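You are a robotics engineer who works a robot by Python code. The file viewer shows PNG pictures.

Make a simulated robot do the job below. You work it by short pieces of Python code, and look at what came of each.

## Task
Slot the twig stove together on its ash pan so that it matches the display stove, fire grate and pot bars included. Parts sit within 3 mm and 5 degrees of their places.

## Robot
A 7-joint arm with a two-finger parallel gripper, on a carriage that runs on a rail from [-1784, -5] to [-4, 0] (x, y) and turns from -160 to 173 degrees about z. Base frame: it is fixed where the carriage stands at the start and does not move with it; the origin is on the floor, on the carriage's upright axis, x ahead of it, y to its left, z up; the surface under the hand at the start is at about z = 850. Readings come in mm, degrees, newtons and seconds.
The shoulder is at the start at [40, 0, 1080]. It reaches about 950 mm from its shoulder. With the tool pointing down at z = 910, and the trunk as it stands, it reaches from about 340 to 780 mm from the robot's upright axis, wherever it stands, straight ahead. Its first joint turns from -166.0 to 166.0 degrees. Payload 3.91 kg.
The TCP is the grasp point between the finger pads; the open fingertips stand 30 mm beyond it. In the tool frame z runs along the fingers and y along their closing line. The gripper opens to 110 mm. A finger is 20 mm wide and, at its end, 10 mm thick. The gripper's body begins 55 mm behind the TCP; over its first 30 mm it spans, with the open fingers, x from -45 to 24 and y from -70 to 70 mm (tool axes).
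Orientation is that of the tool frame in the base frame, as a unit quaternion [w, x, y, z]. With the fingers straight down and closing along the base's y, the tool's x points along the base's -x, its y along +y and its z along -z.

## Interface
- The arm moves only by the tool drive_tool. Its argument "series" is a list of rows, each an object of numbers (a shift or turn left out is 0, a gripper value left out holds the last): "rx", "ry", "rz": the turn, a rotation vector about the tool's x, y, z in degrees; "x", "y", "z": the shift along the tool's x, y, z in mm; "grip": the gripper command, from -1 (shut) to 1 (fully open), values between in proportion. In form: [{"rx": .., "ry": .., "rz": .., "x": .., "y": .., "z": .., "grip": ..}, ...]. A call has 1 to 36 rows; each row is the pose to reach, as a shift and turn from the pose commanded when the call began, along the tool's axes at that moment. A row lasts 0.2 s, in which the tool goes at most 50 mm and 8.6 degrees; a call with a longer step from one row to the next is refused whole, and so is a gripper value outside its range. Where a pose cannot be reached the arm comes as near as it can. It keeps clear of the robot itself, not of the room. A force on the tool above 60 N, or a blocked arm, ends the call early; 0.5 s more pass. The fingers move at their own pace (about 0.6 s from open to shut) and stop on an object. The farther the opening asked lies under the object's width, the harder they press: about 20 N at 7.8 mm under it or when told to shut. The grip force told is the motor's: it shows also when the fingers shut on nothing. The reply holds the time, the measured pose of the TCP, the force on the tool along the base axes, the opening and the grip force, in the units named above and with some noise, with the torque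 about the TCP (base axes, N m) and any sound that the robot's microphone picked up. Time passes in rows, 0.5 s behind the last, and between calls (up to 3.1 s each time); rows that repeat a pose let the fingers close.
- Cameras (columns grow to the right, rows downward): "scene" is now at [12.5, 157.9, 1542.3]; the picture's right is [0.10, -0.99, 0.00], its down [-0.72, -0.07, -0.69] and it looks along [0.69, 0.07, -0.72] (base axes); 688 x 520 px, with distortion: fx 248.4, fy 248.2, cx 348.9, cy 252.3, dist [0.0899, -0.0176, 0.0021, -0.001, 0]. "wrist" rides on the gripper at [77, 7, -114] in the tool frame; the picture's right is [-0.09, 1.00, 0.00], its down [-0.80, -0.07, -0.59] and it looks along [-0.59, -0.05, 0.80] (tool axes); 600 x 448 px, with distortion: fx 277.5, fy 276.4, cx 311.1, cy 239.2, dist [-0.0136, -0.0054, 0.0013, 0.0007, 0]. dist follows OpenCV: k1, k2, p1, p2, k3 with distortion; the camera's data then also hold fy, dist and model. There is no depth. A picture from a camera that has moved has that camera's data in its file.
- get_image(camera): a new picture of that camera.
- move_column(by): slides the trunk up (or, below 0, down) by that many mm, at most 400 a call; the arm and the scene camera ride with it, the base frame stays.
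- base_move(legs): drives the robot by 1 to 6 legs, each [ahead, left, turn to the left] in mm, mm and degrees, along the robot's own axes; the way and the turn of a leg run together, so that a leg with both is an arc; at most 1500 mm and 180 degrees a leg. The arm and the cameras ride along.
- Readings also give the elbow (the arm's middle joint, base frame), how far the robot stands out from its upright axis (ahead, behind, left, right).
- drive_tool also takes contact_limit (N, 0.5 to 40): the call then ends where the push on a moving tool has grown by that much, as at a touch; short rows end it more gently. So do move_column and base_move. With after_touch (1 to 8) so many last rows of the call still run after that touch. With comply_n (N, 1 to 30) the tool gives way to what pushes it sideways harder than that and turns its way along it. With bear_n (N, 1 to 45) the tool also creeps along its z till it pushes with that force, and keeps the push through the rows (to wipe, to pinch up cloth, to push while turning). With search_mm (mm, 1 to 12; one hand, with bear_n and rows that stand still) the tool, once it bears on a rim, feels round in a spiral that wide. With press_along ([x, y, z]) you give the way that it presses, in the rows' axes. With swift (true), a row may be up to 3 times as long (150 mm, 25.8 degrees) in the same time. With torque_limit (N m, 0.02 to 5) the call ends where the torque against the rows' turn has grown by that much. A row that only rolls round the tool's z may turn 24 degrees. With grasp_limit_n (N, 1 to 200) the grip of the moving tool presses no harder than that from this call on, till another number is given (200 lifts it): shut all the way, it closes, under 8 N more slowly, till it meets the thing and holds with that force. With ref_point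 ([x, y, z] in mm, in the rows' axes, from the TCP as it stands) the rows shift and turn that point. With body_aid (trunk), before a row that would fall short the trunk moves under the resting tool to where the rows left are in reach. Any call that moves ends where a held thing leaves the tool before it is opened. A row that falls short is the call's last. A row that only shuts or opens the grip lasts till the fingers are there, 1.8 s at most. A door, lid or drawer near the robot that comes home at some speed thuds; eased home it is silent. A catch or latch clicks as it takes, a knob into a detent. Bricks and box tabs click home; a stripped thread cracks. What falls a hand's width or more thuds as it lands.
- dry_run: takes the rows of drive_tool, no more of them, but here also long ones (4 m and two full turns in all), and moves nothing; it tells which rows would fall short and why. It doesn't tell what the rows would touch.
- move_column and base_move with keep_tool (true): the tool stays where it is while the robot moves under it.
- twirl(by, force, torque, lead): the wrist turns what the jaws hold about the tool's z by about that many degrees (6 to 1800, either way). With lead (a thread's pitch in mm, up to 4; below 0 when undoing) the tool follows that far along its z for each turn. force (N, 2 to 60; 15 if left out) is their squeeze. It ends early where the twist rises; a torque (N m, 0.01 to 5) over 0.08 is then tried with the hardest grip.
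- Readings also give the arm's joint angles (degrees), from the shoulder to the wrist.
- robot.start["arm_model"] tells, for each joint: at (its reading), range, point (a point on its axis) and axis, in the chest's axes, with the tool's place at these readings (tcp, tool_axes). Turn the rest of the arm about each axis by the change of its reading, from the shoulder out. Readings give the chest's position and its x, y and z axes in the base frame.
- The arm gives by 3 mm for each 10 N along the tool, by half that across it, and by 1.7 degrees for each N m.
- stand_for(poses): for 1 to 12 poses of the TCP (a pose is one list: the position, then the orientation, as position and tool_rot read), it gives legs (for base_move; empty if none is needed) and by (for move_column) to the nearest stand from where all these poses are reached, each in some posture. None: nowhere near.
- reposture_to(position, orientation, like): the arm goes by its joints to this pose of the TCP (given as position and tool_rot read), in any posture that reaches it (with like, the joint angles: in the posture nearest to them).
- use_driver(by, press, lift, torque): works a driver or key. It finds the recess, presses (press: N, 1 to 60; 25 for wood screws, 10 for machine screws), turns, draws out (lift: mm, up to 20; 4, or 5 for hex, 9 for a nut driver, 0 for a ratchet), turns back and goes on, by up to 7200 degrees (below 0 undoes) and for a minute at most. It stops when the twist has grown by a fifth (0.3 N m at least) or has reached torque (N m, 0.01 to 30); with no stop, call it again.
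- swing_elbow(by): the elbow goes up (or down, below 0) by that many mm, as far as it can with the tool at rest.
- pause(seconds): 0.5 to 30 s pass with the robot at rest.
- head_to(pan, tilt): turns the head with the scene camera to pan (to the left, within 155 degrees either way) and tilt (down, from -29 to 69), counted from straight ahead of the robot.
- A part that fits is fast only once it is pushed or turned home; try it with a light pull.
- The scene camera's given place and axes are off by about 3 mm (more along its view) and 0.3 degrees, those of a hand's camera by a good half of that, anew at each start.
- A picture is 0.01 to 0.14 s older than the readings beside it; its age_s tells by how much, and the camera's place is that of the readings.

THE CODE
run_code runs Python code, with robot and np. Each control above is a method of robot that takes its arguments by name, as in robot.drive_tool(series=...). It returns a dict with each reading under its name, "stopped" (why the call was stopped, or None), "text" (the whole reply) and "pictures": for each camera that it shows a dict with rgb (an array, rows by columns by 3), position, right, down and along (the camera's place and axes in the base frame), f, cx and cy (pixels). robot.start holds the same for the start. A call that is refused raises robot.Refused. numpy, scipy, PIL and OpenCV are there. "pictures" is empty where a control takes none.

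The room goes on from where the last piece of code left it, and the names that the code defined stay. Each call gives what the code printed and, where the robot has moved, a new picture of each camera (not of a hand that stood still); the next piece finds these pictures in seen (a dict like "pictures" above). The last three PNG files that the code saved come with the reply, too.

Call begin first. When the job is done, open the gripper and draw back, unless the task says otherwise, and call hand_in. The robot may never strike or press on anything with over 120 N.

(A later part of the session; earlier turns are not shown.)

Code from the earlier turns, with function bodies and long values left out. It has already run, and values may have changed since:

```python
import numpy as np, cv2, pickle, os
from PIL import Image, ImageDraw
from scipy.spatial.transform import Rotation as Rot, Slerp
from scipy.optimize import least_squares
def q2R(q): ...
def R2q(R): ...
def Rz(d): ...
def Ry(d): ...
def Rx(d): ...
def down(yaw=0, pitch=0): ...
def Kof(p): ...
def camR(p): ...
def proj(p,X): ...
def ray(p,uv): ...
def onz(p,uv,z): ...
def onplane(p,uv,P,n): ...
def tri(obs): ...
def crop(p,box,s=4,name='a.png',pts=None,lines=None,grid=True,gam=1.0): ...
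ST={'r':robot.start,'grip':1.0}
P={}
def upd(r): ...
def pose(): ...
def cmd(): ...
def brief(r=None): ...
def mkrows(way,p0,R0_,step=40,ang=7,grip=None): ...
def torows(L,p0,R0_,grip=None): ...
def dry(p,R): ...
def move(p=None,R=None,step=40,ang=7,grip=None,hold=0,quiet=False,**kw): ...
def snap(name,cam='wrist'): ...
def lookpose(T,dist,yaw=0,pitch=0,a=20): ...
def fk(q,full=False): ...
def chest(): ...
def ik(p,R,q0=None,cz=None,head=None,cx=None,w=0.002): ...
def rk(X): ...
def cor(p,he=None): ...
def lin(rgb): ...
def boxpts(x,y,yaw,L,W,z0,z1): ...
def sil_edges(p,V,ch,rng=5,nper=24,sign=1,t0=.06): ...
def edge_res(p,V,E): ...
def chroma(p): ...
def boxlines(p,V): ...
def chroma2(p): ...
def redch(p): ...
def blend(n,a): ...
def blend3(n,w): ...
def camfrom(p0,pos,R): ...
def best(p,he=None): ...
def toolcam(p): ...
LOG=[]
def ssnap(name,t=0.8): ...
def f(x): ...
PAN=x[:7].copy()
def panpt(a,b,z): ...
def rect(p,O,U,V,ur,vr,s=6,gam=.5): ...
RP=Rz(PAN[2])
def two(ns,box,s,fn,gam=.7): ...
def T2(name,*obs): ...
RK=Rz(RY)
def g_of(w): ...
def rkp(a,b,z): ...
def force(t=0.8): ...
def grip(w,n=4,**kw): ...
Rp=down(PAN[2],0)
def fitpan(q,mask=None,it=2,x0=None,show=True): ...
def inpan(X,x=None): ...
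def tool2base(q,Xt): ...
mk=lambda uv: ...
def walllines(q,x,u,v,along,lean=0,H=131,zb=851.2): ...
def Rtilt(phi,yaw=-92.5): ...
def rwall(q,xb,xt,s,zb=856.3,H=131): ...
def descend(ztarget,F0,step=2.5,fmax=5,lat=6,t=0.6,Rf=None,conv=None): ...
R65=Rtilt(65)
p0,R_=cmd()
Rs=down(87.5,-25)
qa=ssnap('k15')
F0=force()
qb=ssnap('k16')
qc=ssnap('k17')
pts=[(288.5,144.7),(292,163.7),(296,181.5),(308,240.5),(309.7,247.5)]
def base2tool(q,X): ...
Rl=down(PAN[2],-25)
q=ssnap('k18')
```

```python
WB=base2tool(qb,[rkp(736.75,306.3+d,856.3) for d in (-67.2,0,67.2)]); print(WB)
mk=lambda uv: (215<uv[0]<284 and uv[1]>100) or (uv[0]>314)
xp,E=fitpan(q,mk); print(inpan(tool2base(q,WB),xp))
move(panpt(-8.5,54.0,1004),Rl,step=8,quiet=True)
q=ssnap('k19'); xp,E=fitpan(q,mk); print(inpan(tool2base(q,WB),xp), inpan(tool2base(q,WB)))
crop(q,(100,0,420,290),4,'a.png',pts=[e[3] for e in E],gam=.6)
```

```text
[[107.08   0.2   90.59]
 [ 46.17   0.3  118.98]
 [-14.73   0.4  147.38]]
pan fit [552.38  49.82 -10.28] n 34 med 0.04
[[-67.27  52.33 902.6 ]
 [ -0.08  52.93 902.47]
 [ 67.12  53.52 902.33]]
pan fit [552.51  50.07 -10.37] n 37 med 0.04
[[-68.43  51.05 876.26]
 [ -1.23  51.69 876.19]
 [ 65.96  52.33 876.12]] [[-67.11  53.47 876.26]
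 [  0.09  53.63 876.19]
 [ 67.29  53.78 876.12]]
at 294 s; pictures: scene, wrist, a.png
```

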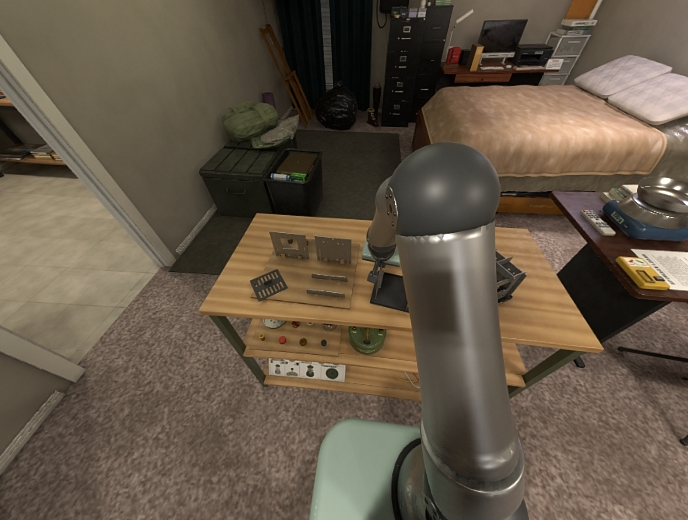

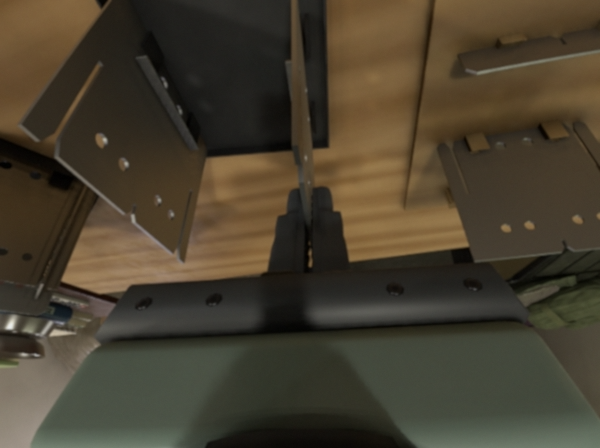

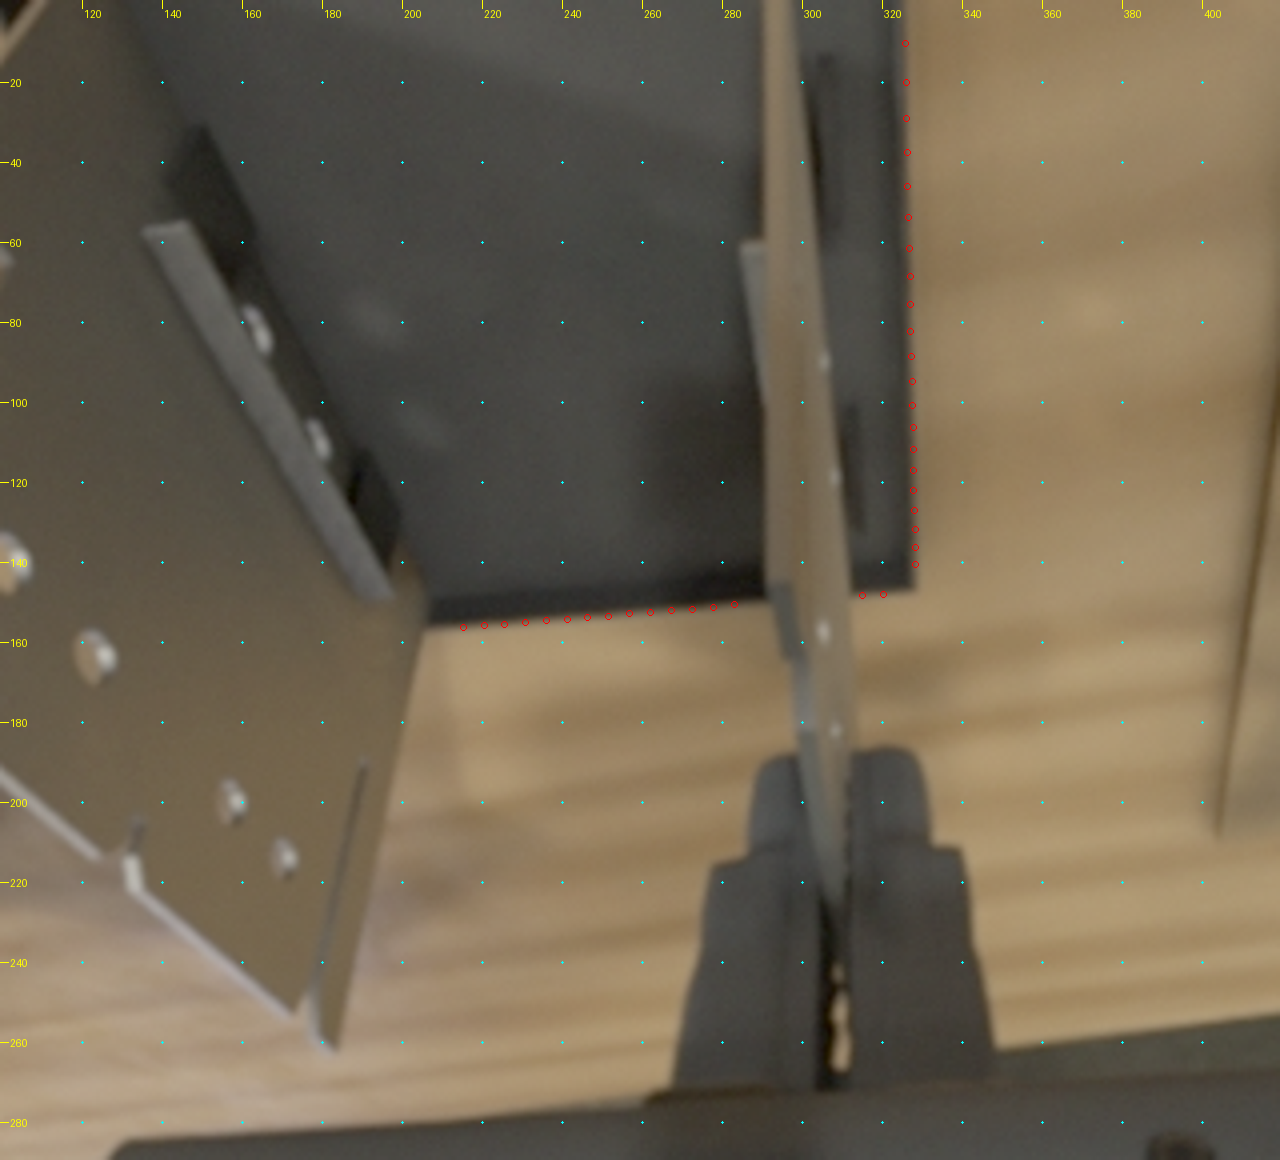

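```python
Rl=down(PAN[2]-0.4,-25)
move(panpt(-7.7,56.6,1003),Rl,quiet=True)
q=ssnap('k20'); xp,E=fitpan(q,mk,x0=xp); W=inpan(tool2base(q,WB),xp); print(W)
crop(q,(240,0,360,180),6,'a.png',gam=.5)
if abs(W[1,1]-54.5)<1 and abs(W[1,0])<1.3:
    Fw=force(1.0); print(Fw)
    ok=descend(981,Fw,fmax=2.5,lat=2.5)
    if ok: descend(974,Fw,step=1,fmax=2.2)
```

```text
pan fit [552.93  49.89 -10.28] n 35 med 0.04
[[-67.85  54.6  875.77]
 [ -0.65  54.62 875.69]
 [ 66.55  54.63 875.61]]
[-0.04 -0.03 -2.46]
1000.5 meas [  -7.8    55.76 1000.2 ] F [-0.02  0.38 -0.22] T [-0.01 -0.    0.01] w 1.9 []
998.0 meas [ -8.13  56.51 996.4 ] F [-0.04 -0.19  0.1 ] T [-0.02  0.02  0.02] w 1.9 []
995.5 meas [ -7.22  55.96 994.4 ] F [ 0.09 -0.32  0.2 ] T [-0.09 -0.01  0.02] w 1.9 []
993.0 meas [ -6.47  56.29 992.  ] F [-0.05 -2.22  0.01] T [-0.23 -0.01  0.03] w 2.3 []
990.5 meas [ -5.92  55.48 989.9 ] F [ 0.44 -1.59  0.14] T [-0.13  0.02  0.07] w 2.1 []
988.0 meas [ -6.53  56.08 987.6 ] F [ 0.14 -2.18  0.57] T [-0.22  0.    0.04] w 2.1 []
985.5 meas [ -7.83  55.95 985.2 ] F [-0.2  -0.9  -0.63] T [-0.1   0.03  0.05] w 2.1 []
983.0 meas [ -7.09  55.78 984.8 ] F [ 2.22 -1.37  4.52] T [-0.18 -0.02  0.03] w 2.1 []
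at 305 s; pictures: scene, wrist, a.png
```

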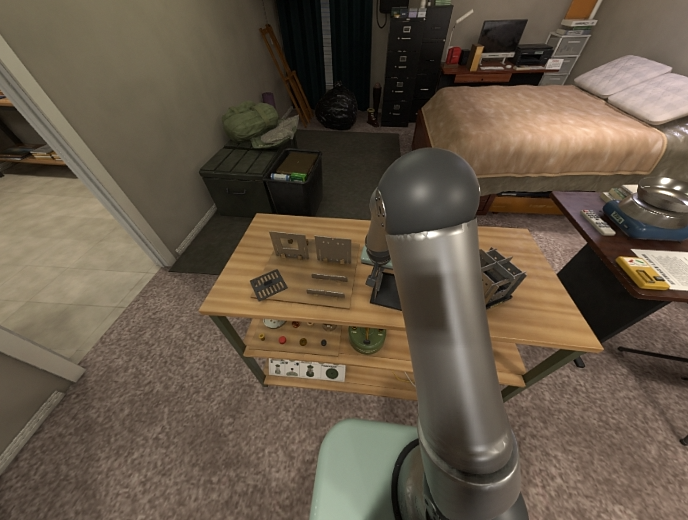

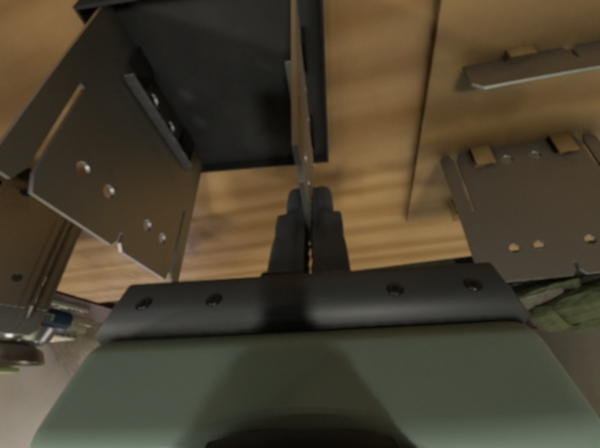

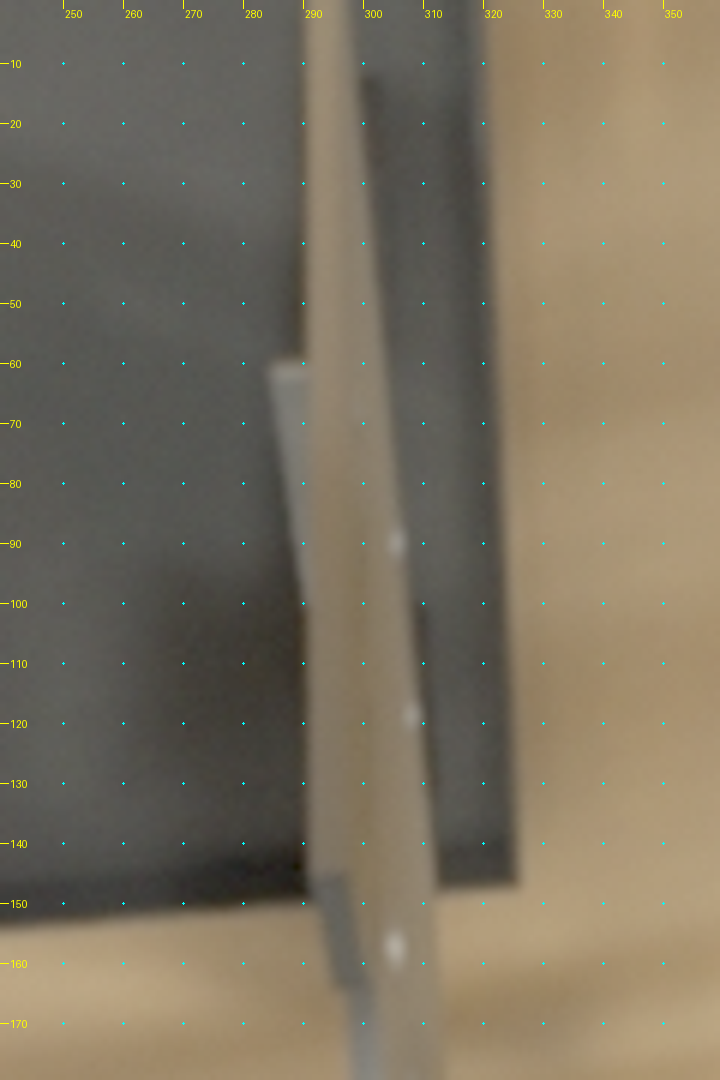

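```python
move(panpt(-7.7,56.6,986),Rl,quiet=True)
move(panpt(-6.3,55.4,986),Rl,quiet=True); print((force()-Fw)@RP)
ok=descend(981,Fw,step=1.5,fmax=2.5,lat=2.5)
if ok: descend(974,Fw,step=1,fmax=2.2)
```

```text
[-0.14 -0.4   0.09]
984.5 meas [ -6.22  55.42 984.5 ] F [ 0.22  0.23 -0.08] T [0.02 0.01 0.01] w 2.1 []
983.0 meas [ -5.95  55.07 982.4 ] F [ 0.09  0.23 -0.09] T [ 0.   -0.02  0.04] w 2.1 []
981.5 meas [ -4.51  55.52 980.7 ] F [-0.22  0.04 -0.04] T [-0.01  0.03  0.01] w 2.1 []
981 meas [ -5.25  54.58 980.2 ] F [-0.08 -0.11 -0.17] T [ 0.01 -0.01 -0.01] w 2.1 []
980.0 meas [ -5.87  55.18 979.9 ] F [-0.16  0.08  0.21] T [-0.01 -0.01  0.  ] w 2.1 []
979.0 meas [ -5.22  56.11 976.9 ] F [ 0.06 -0.08  0.09] T [ 0.03 -0.   -0.03] w 2.1 []
978.0 meas [ -5.35  54.56 977.  ] F [-0.23 -0.18 -0.17] T [-0.02  0.02  0.02] w 2.1 []
977.0 meas [ -5.25  54.58 976.7 ] F [-0.26  0.07  1.08] T [-0.02 -0.07 -0.04] w 2.1 []
976.0 meas [ -7.15  54.96 978.  ] F [-1.39  0.3   4.86] T [-0.   -0.11  0.02] w 1.9 []
at 316 s; pictures: scene, wrist
```

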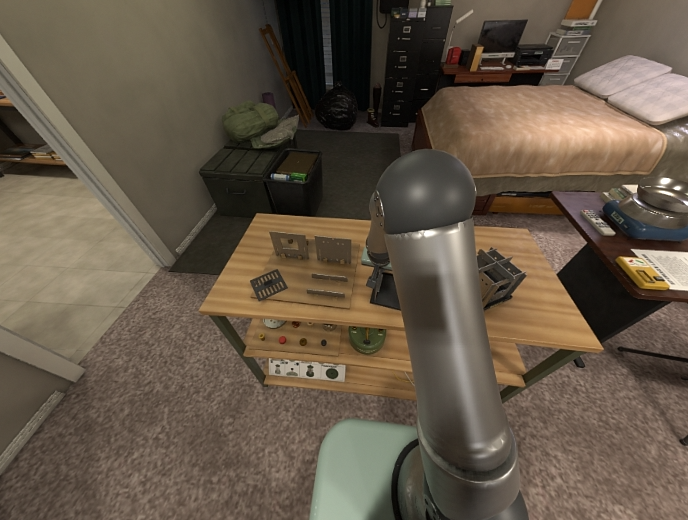

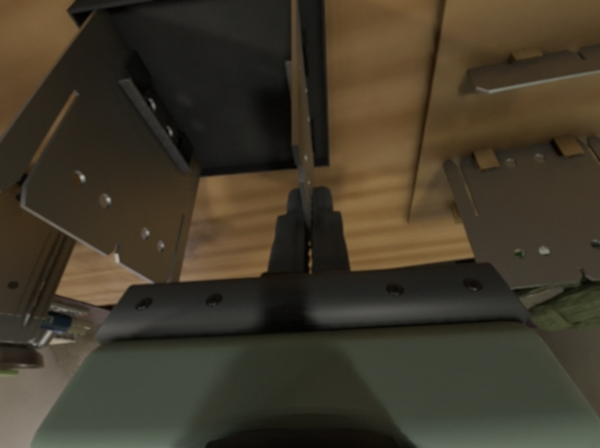

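```python
move(panpt(-6.3,55.4,976.6),Rl,quiet=True)
grip(8,quiet=True); grip(30,quiet=True)
move(panpt(-32,55.4,1035),Rl,step=12,quiet=True)
move(panpt(0,-7,1065),Rp,grip=1,quiet=True)
q=ssnap('k21'); xp,E=fitpan(q,lambda uv: 275<uv[0]<350 and uv[1]<255,x0=xp)
crop(q,(160,0,480,290),4,'a.png',lines=boxlines(q,boxpts(*xp,*PAN[3:]))[4:8]+walllines(q,xp,0,-54.5,'u')+walllines(q,xp,0,54.5,'u'),gam=.6)
crop(q,(160,0,480,290),4,'b.png',gam=.6)
```

```text
pan fit [551.22  50.46  -9.87] n 31 med 0.32
at 323 s; pictures: scene, wrist, a.png, b.png
```

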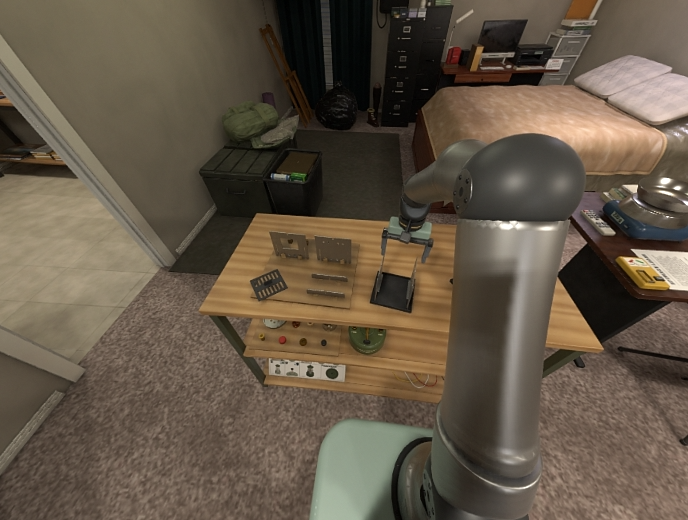

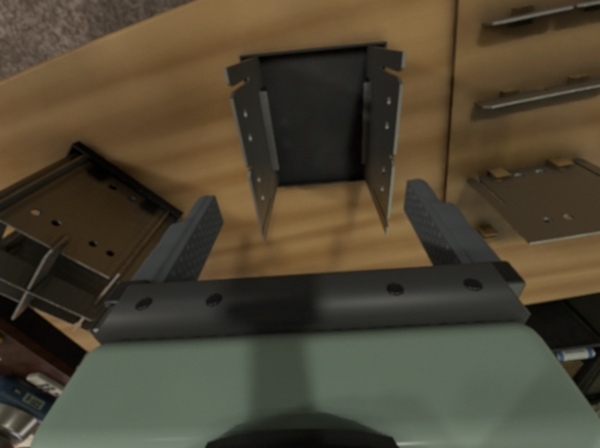

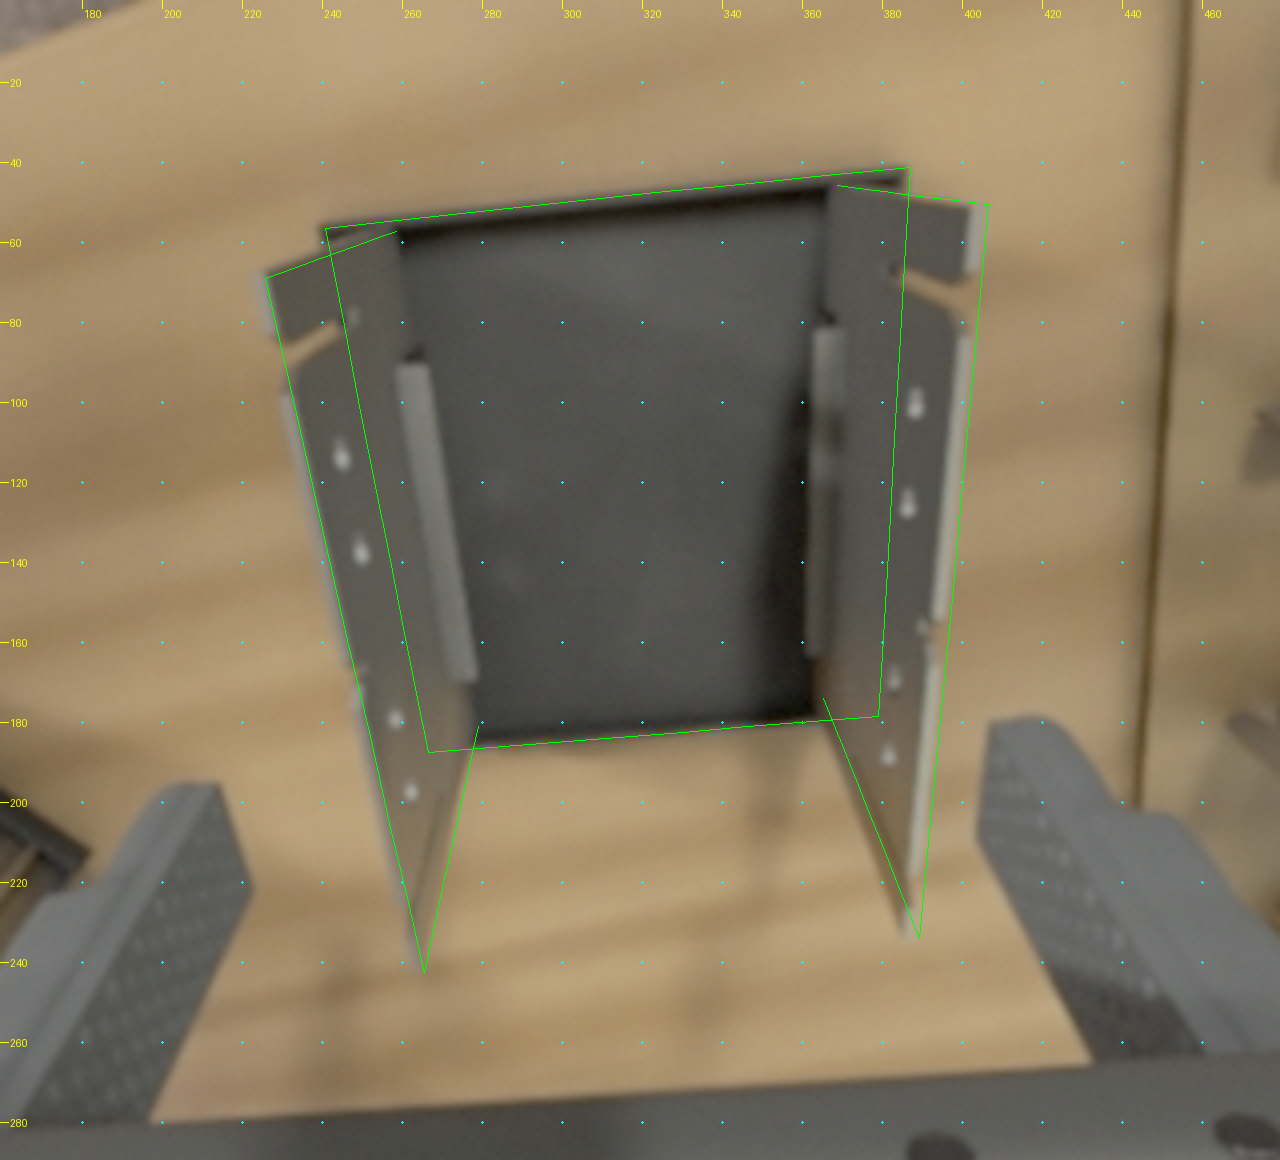

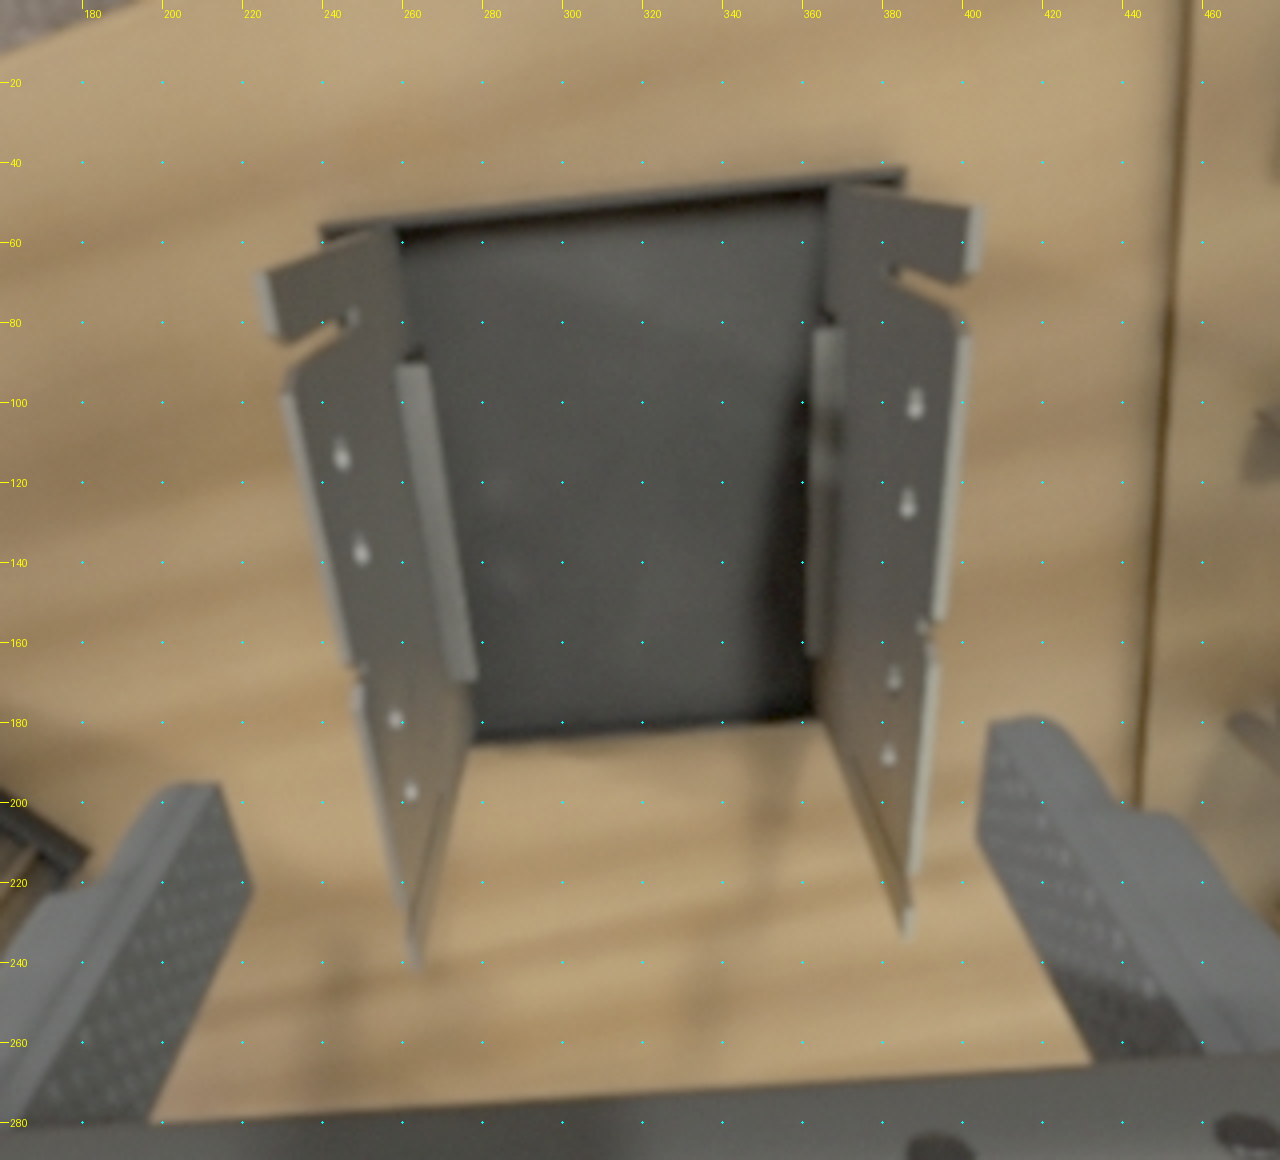

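```python
R_=[(224.7,67.3),(228,83),(231,98.3),(246.3,165),(248.7,171),(259.3,226),(264,242)]
L_=[(403.8,51),(402.5,67),(400.7,83.3),(394.3,154),(393,165.5),(387.7,218),(386,234)]
for z_ in (982,983): print(z_,inpan(onz(q,R_,z_)).T[:2],inpan(onz(q,L_,z_)).T[:2])
print('ledges',inpan(onz(q,[(258.7,90.7),(266.5,90.3),(278.7,169.3),(362.7,81.7),(370.3,81.3),(361,163.5)],884.5)).T[:2])
print('rim',inpan(onz(q,[(239.3,55.7),(386,41)],862.15)))
# grate outline
Gq=[best(P['g1']),best(P['g2'])]; CHg=[redch(g) for g in Gq]
xg=np.array([533.27,501.74,38.1,104.4,104.4,858.5])
for it in range(2):
    Eg=[sil_edges(g,boxpts(*xg[:5],xg[5]-2.1,xg[5]),c,rng=3.5) for g,c in zip(Gq,CHg)]
    s=least_squares(lambda y:np.r_[np.concatenate([edge_res(g,boxpts(*y[:5],y[5]-2.1,y[5]),e) for g,e in zip(Gq,Eg)]),(y[5]-858.5)*3],xg,loss='soft_l1',f_scale=.3); xg=s.x
print(xg,np.median(abs(s.fun)))
Rgr=down(xg[2]-90,0)
move([540,300,1075],down(-40,0),grip=g_of(34),quiet=True)
move([xg[0],xg[1],1040],Rgr,quiet=True)
move([xg[0],xg[1],935],Rgr,step=20); q=ssnap('k22')
crop(q,(180,20,440,290),4,'a.png',lines=boxlines(q,boxpts(*xg[:5],xg[5]-2.1,xg[5]))[4:8],gam=.6)
```

```text
982 [[-68.29 -59.73 -50.93  -5.8   -1.03  48.51  65.75]
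 [-53.05 -53.21 -53.52 -53.52 -52.77 -54.46 -53.63]] [[-67.42 -59.14 -50.25  -4.76   3.93  49.87  66.35]
 [ 54.84  54.89  54.67  54.61  54.42  53.99  53.77]]
983 [[-68.34 -59.82 -51.07  -6.16  -1.42  47.87  65.02]
 [-52.78 -52.94 -53.25 -53.25 -52.5  -54.19 -53.36]] [[-67.47 -59.23 -50.39  -5.13   3.52  49.23  65.62]
 [ 54.56  54.62  54.39  54.34  54.15  53.72  53.5 ]]
ledges [[-41.73 -41.4   37.91 -40.84 -40.59  39.06]
 [-52.17 -44.74 -45.21  46.02  53.09  45.92]]
rim [[-70.67 -68.89 862.15]
 [-70.42  70.58 862.15]]
[533.38 501.8   37.79 104.45 104.53 858.94] 0.2673103254128321
t 328.6 pos [533.9 501.3 933.1] rpy [ -0.15   0.05 -52.05] F [0.0, -0.7, -0.2] T [0.02, 0.0, 0.0] w 33.7 gf 0.1 stop None
at 329 s; pictures: scene, wrist, a.png
```

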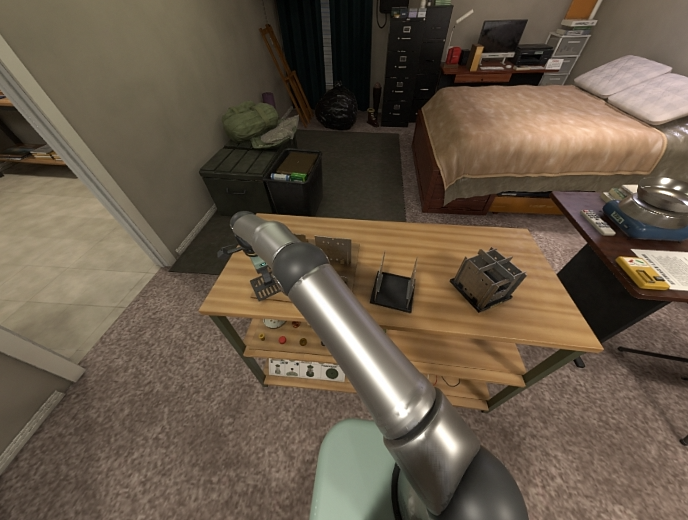

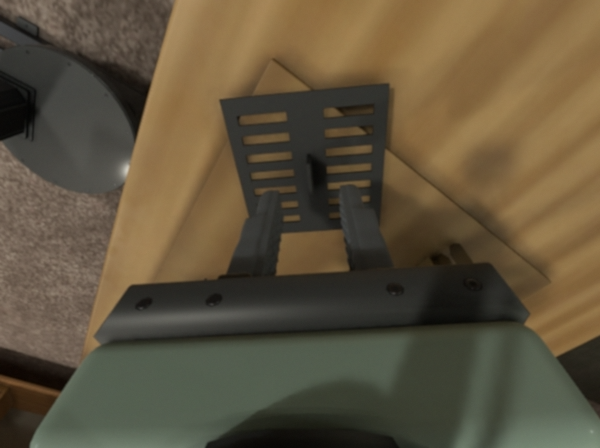

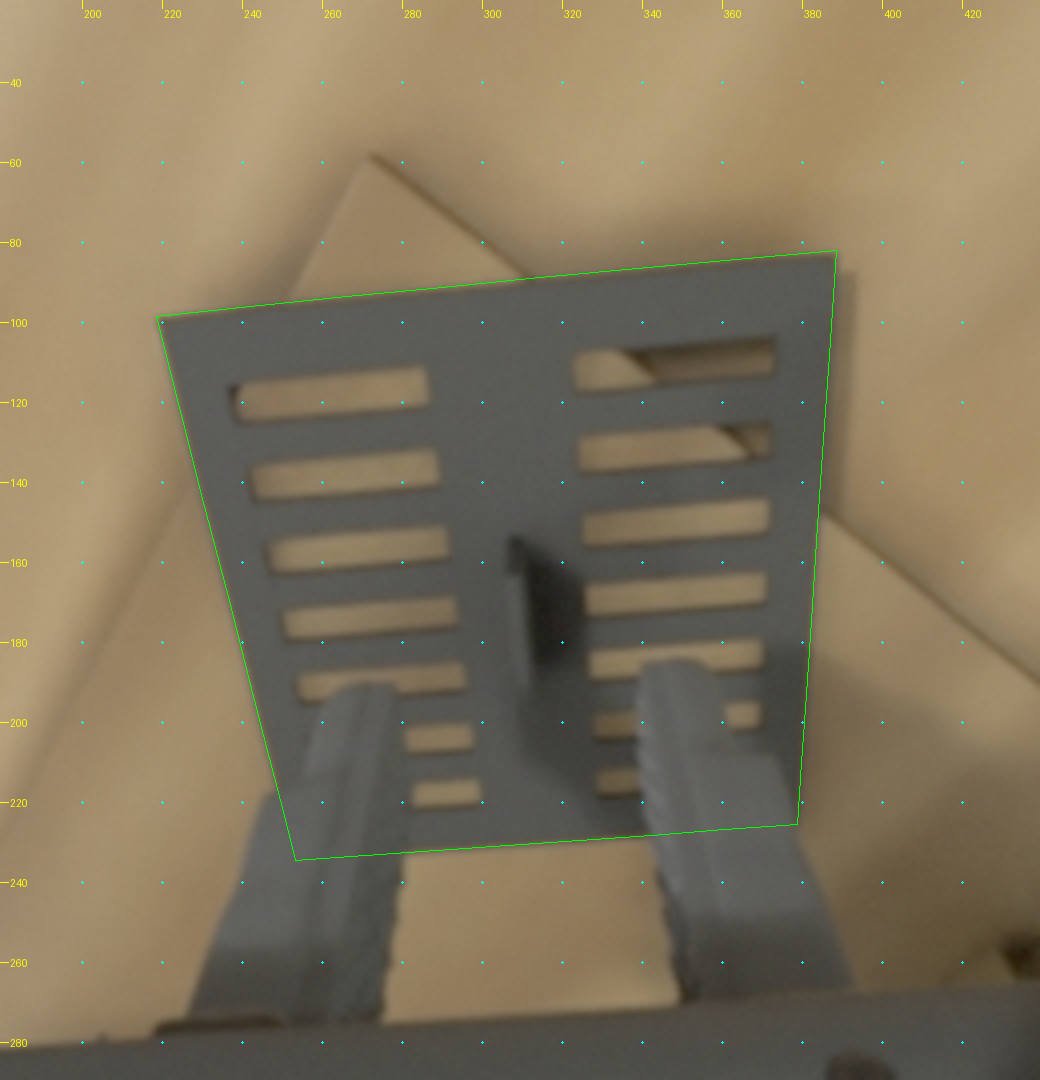

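```python
F0=force()
move([xg[0],xg[1],903],Rgr,step=10,quiet=True); move([xg[0],xg[1],894.5],Rgr,step=3,quiet=True); print(force()-F0,pose()[0])
grip(14,quiet=True); grip(0); print(force()-F0)
move([xg[0],xg[1],900],Rgr,step=3,quiet=True); print(force()-F0,ST['r']['torque'])
move([xg[0],xg[1],935],Rgr,step=8,quiet=True); q=ssnap('k23'); print(np.array(ST['r']['mean force'])-F0,ST['r']['gripper_width'])
crop(q,(180,20,440,290),4,'a.png',gam=.6)
```

```text
[-0.31 -0.34  0.07] [533.2 501.8 894.6]
t 335.8 pos [533.3 501.8 894.6] rpy [ -0.05   0.1  -52.05] F [0.3, -0.5, -0.8] T [0.02, -0.02, -0.01] w 2.3 gf 19.6 stop None
   > mean force: [0.41, -0.09, 0.24]
[ 0.16 -0.17 -0.12]
[-0.02 -0.35 -1.64] [-0.02, -0.02, 0.02]
[-0.05 -0.37 -1.63] 2.3
at 340 s; pictures: scene, wrist, a.png
```

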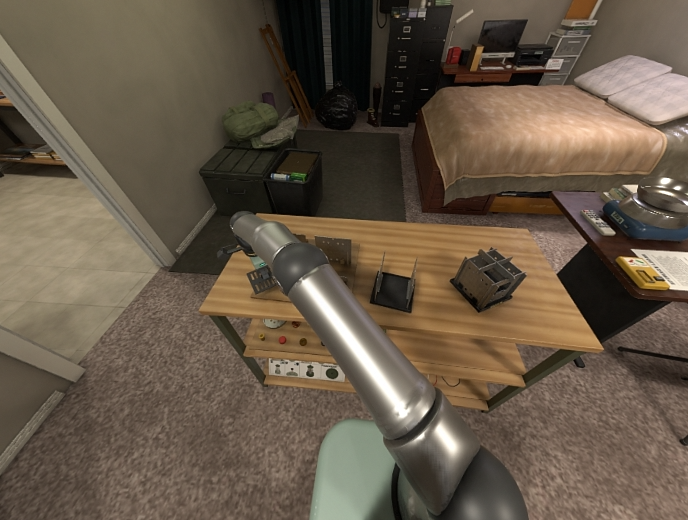

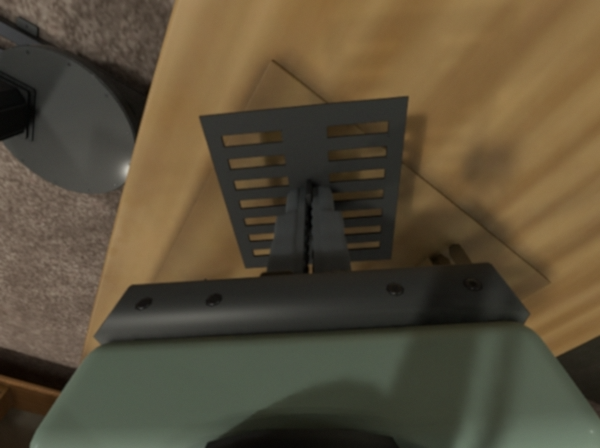

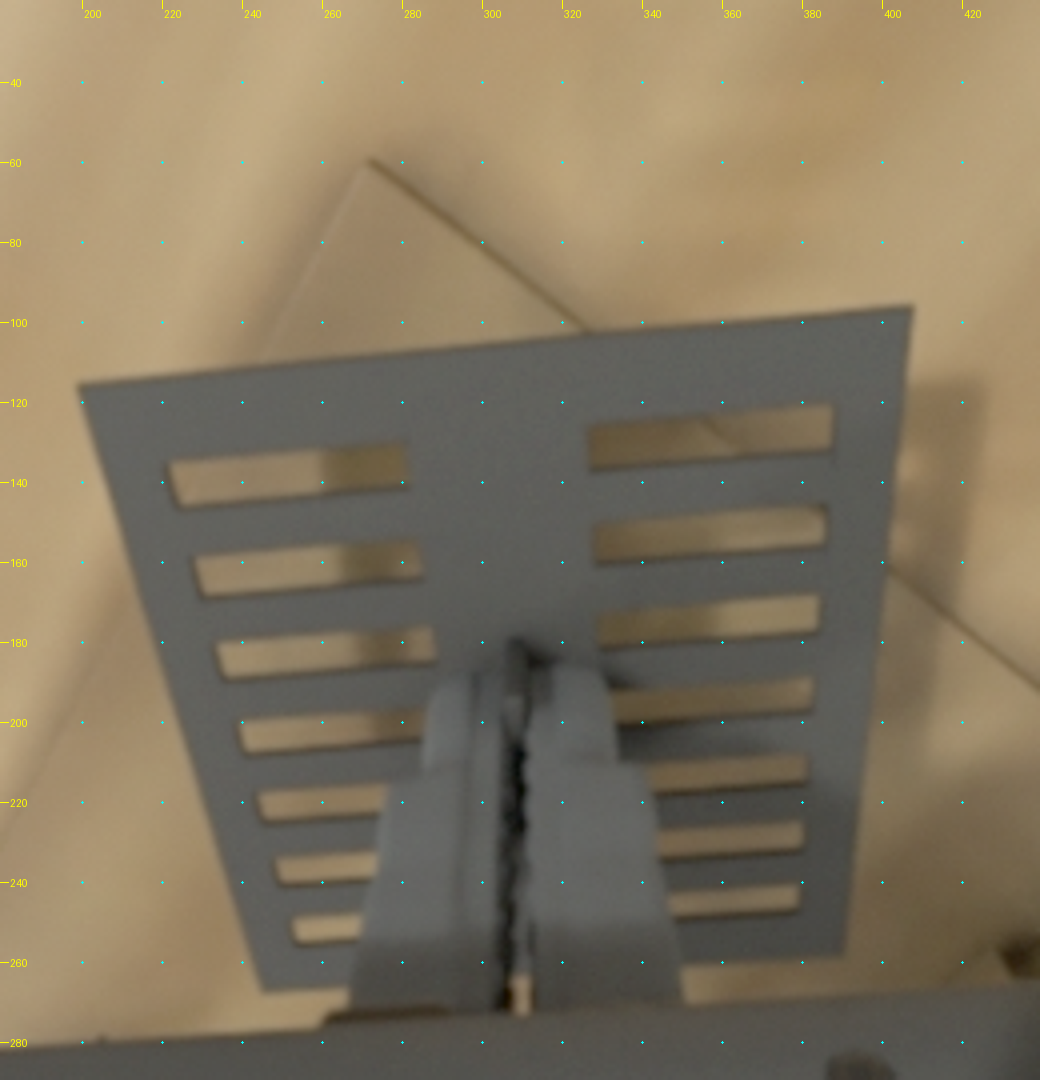

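```python
def gratepts(y,S=104.5):
    Rr=Rot.from_rotvec(np.radians(y[3:6])).as_matrix()
    return np.array([y[:3]+Rr@np.array([a*S/2,b*S/2,z]) for z in (2.1,0) for a,b in [(-1,-1),(1,-1),(1,1),(-1,1)]])
def fitgrate(p,y0=None):
    tc=toolcam(p); ch=redch(p); y=np.array([0,0,35.5,0,0,0.]) if y0 is None else y0
    for it in range(3):
        E=sil_edges(tc,gratepts(y),ch,rng=4 if it==0 else 2.5,nper=40,t0=.03)
        E=[e for e in E if not(263<e[3][0]<354 and e[3][1]>200) and e[5]>.8]
        s=least_squares(lambda y:np.r_[edge_res(tc,gratepts(y),E),y[3:5]*.3],y,loss='soft_l1',f_scale=.3); y=s.x
    print('grate in tool',y,len(E),np.median(abs(s.fun))); return y
yg=fitgrate(P['k23'])
move([xg[0],xg[1],1060],Rgr,step=15,quiet=True)
Rq=down(PAN[2]-90,0)
print(dry(panpt(0,0.5,1060),Rq))
move(panpt(0,0.5,1060),Rq,step=20,ang=5,quiet=True)
move(panpt(0,0.5,1035),Rq,step=8); print(ST['r']['joint angles'])
q=ssnap('k24')
crop(q,(160,0,480,290),4,'a.png',lines=boxlines(q,boxpts(*PAN))[4:8]+walllines(q,PAN[:3],-1,-53.5,'u')[1:2]+walllines(q,PAN[:3],-1,54.4,'u')[1:2],gam=.6)
```

```text
grate in tool [-1.13  0.48 35.02 -0.16  0.3   0.04] 128 0.06360943466204927
every row is in reach
t 348.8 pos [ 552.1   48.2 1034.6] rpy [ -0.31  -0.19 -99.82] F [0.3, -0.3, -0.8] T [0.0, -0.04, 0.01] w 2.3 gf 19.7 stop None
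[-21.0, 31.1, -20.4, 101.9, 13.6, 49.7, 94.4]
at 350 s; pictures: scene, wrist, a.png
```

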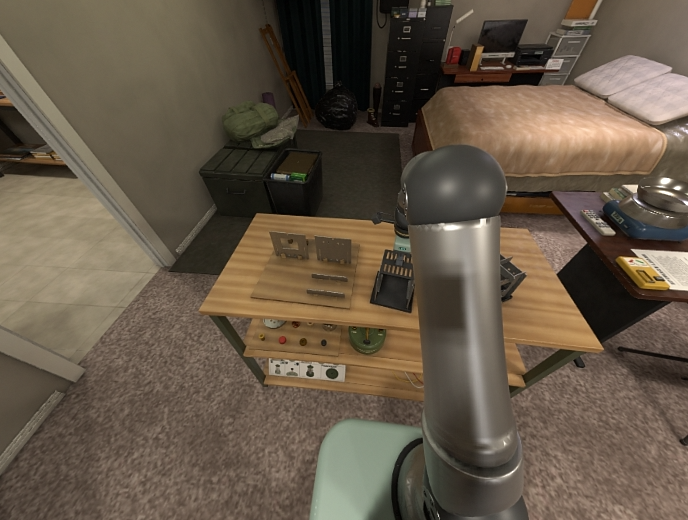

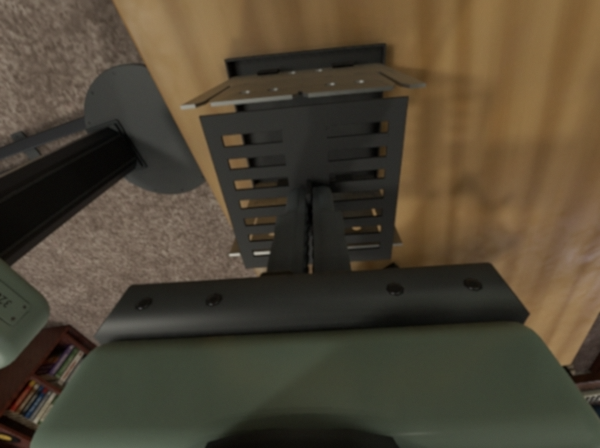

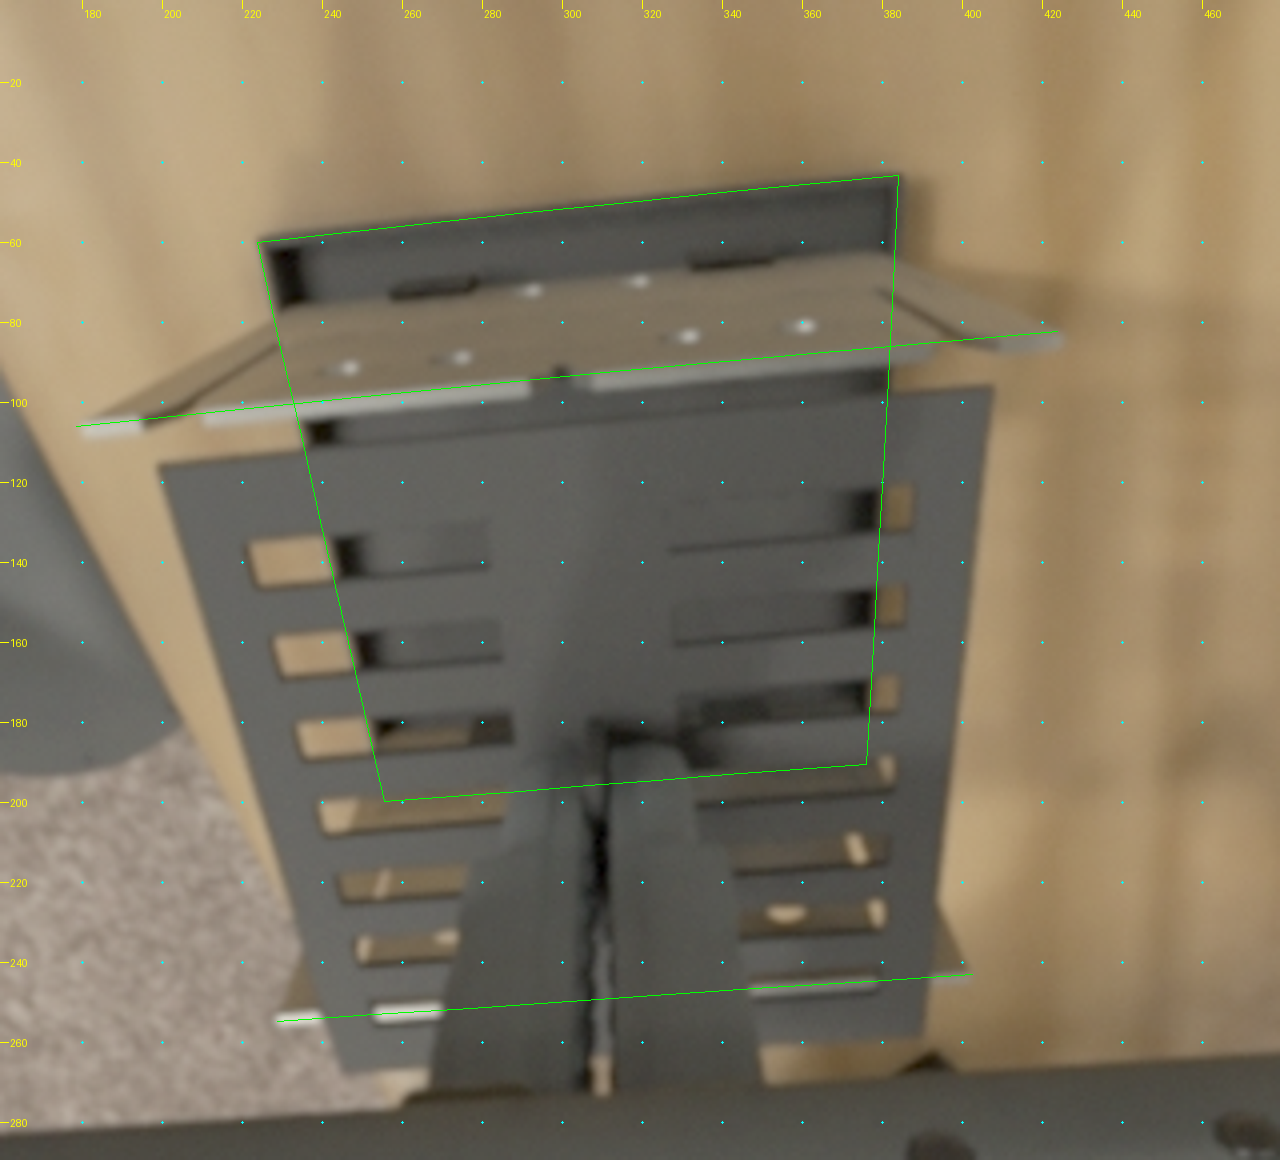

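```python
for z_ in (981,982,983):
    a=inpan(onz(q,[(179.8,107.4),(425.3,84.7),(228.3,254.2),(402.5,243.3),(292,96.8),(307.3,95.3)],z_)); print(z_,a.T[:2],a[1,0]-a[0,0],a[3,0]-a[2,0])
print(inpan(tool2base(q,gratepts(yg)[:4])))
xp,E=fitpan(q,lambda uv: uv[1]<66); print(inpan([xp[0],xp[1],0]))
```

```text
981 [[-68.1   67.28 -68.78  66.37  -4.69   3.73]
 [ 53.56  53.01 -53.79 -54.7   53.12  53.13]] 135.38759162927954 135.15870416026087
982 [[-67.65  66.93 -68.33  66.03  -4.62   3.75]
 [ 53.71  53.16 -53.   -53.91  53.27  53.28]] 134.5827959786822 134.3552691043629
983 [[-67.2   66.58 -67.87  65.68  -4.54   3.78]
 [ 53.86  53.31 -52.22 -53.12  53.42  53.43]] 133.77800032808477 133.5518340484649
[[-51.58 -52.88 997.7 ]
 [-51.53  51.62 998.14]
 [ 52.97  51.56 998.24]
 [ 52.92 -52.94 997.8 ]]
pan fit [552.2   48.95 -10.23] n 25 med 0.03
[0.84 0.77 0.  ]
at 350 s; pictures: none, as the robot has not moved
```

```python
gC=np.array([yg[0],yg[1],yg[2]+1.05])
def gpose(u,v,z,tilt=0,dyaw=-0.3):
    R=down(PAN[2]-90+dyaw,tilt); return panpt(u,v,z)-R@gC,R
move(*gpose(-0.9,0.1,1003,15),step=5,ang=3,quiet=True)
q=ssnap('k25'); Fw=force(1.0); print(Fw)
print(inpan(tool2base(q,gratepts(yg)[:4])))
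crop(q,(160,0,480,290),4,'a.png',lines=walllines(q,PAN[:3],-1,-53.45,'u')[1:2]+walllines(q,PAN[:3],-.4,53.4,'u')[1:2],gam=.6)
```

```text
[-0.08 -0.11 -1.25]
[[ -53.09  -49.8   987.97]
 [ -52.47   51.03 1015.42]
 [  52.03   50.27 1015.82]
 [  51.4   -50.55  988.36]]
at 353 s; pictures: scene, wrist, a.png
```

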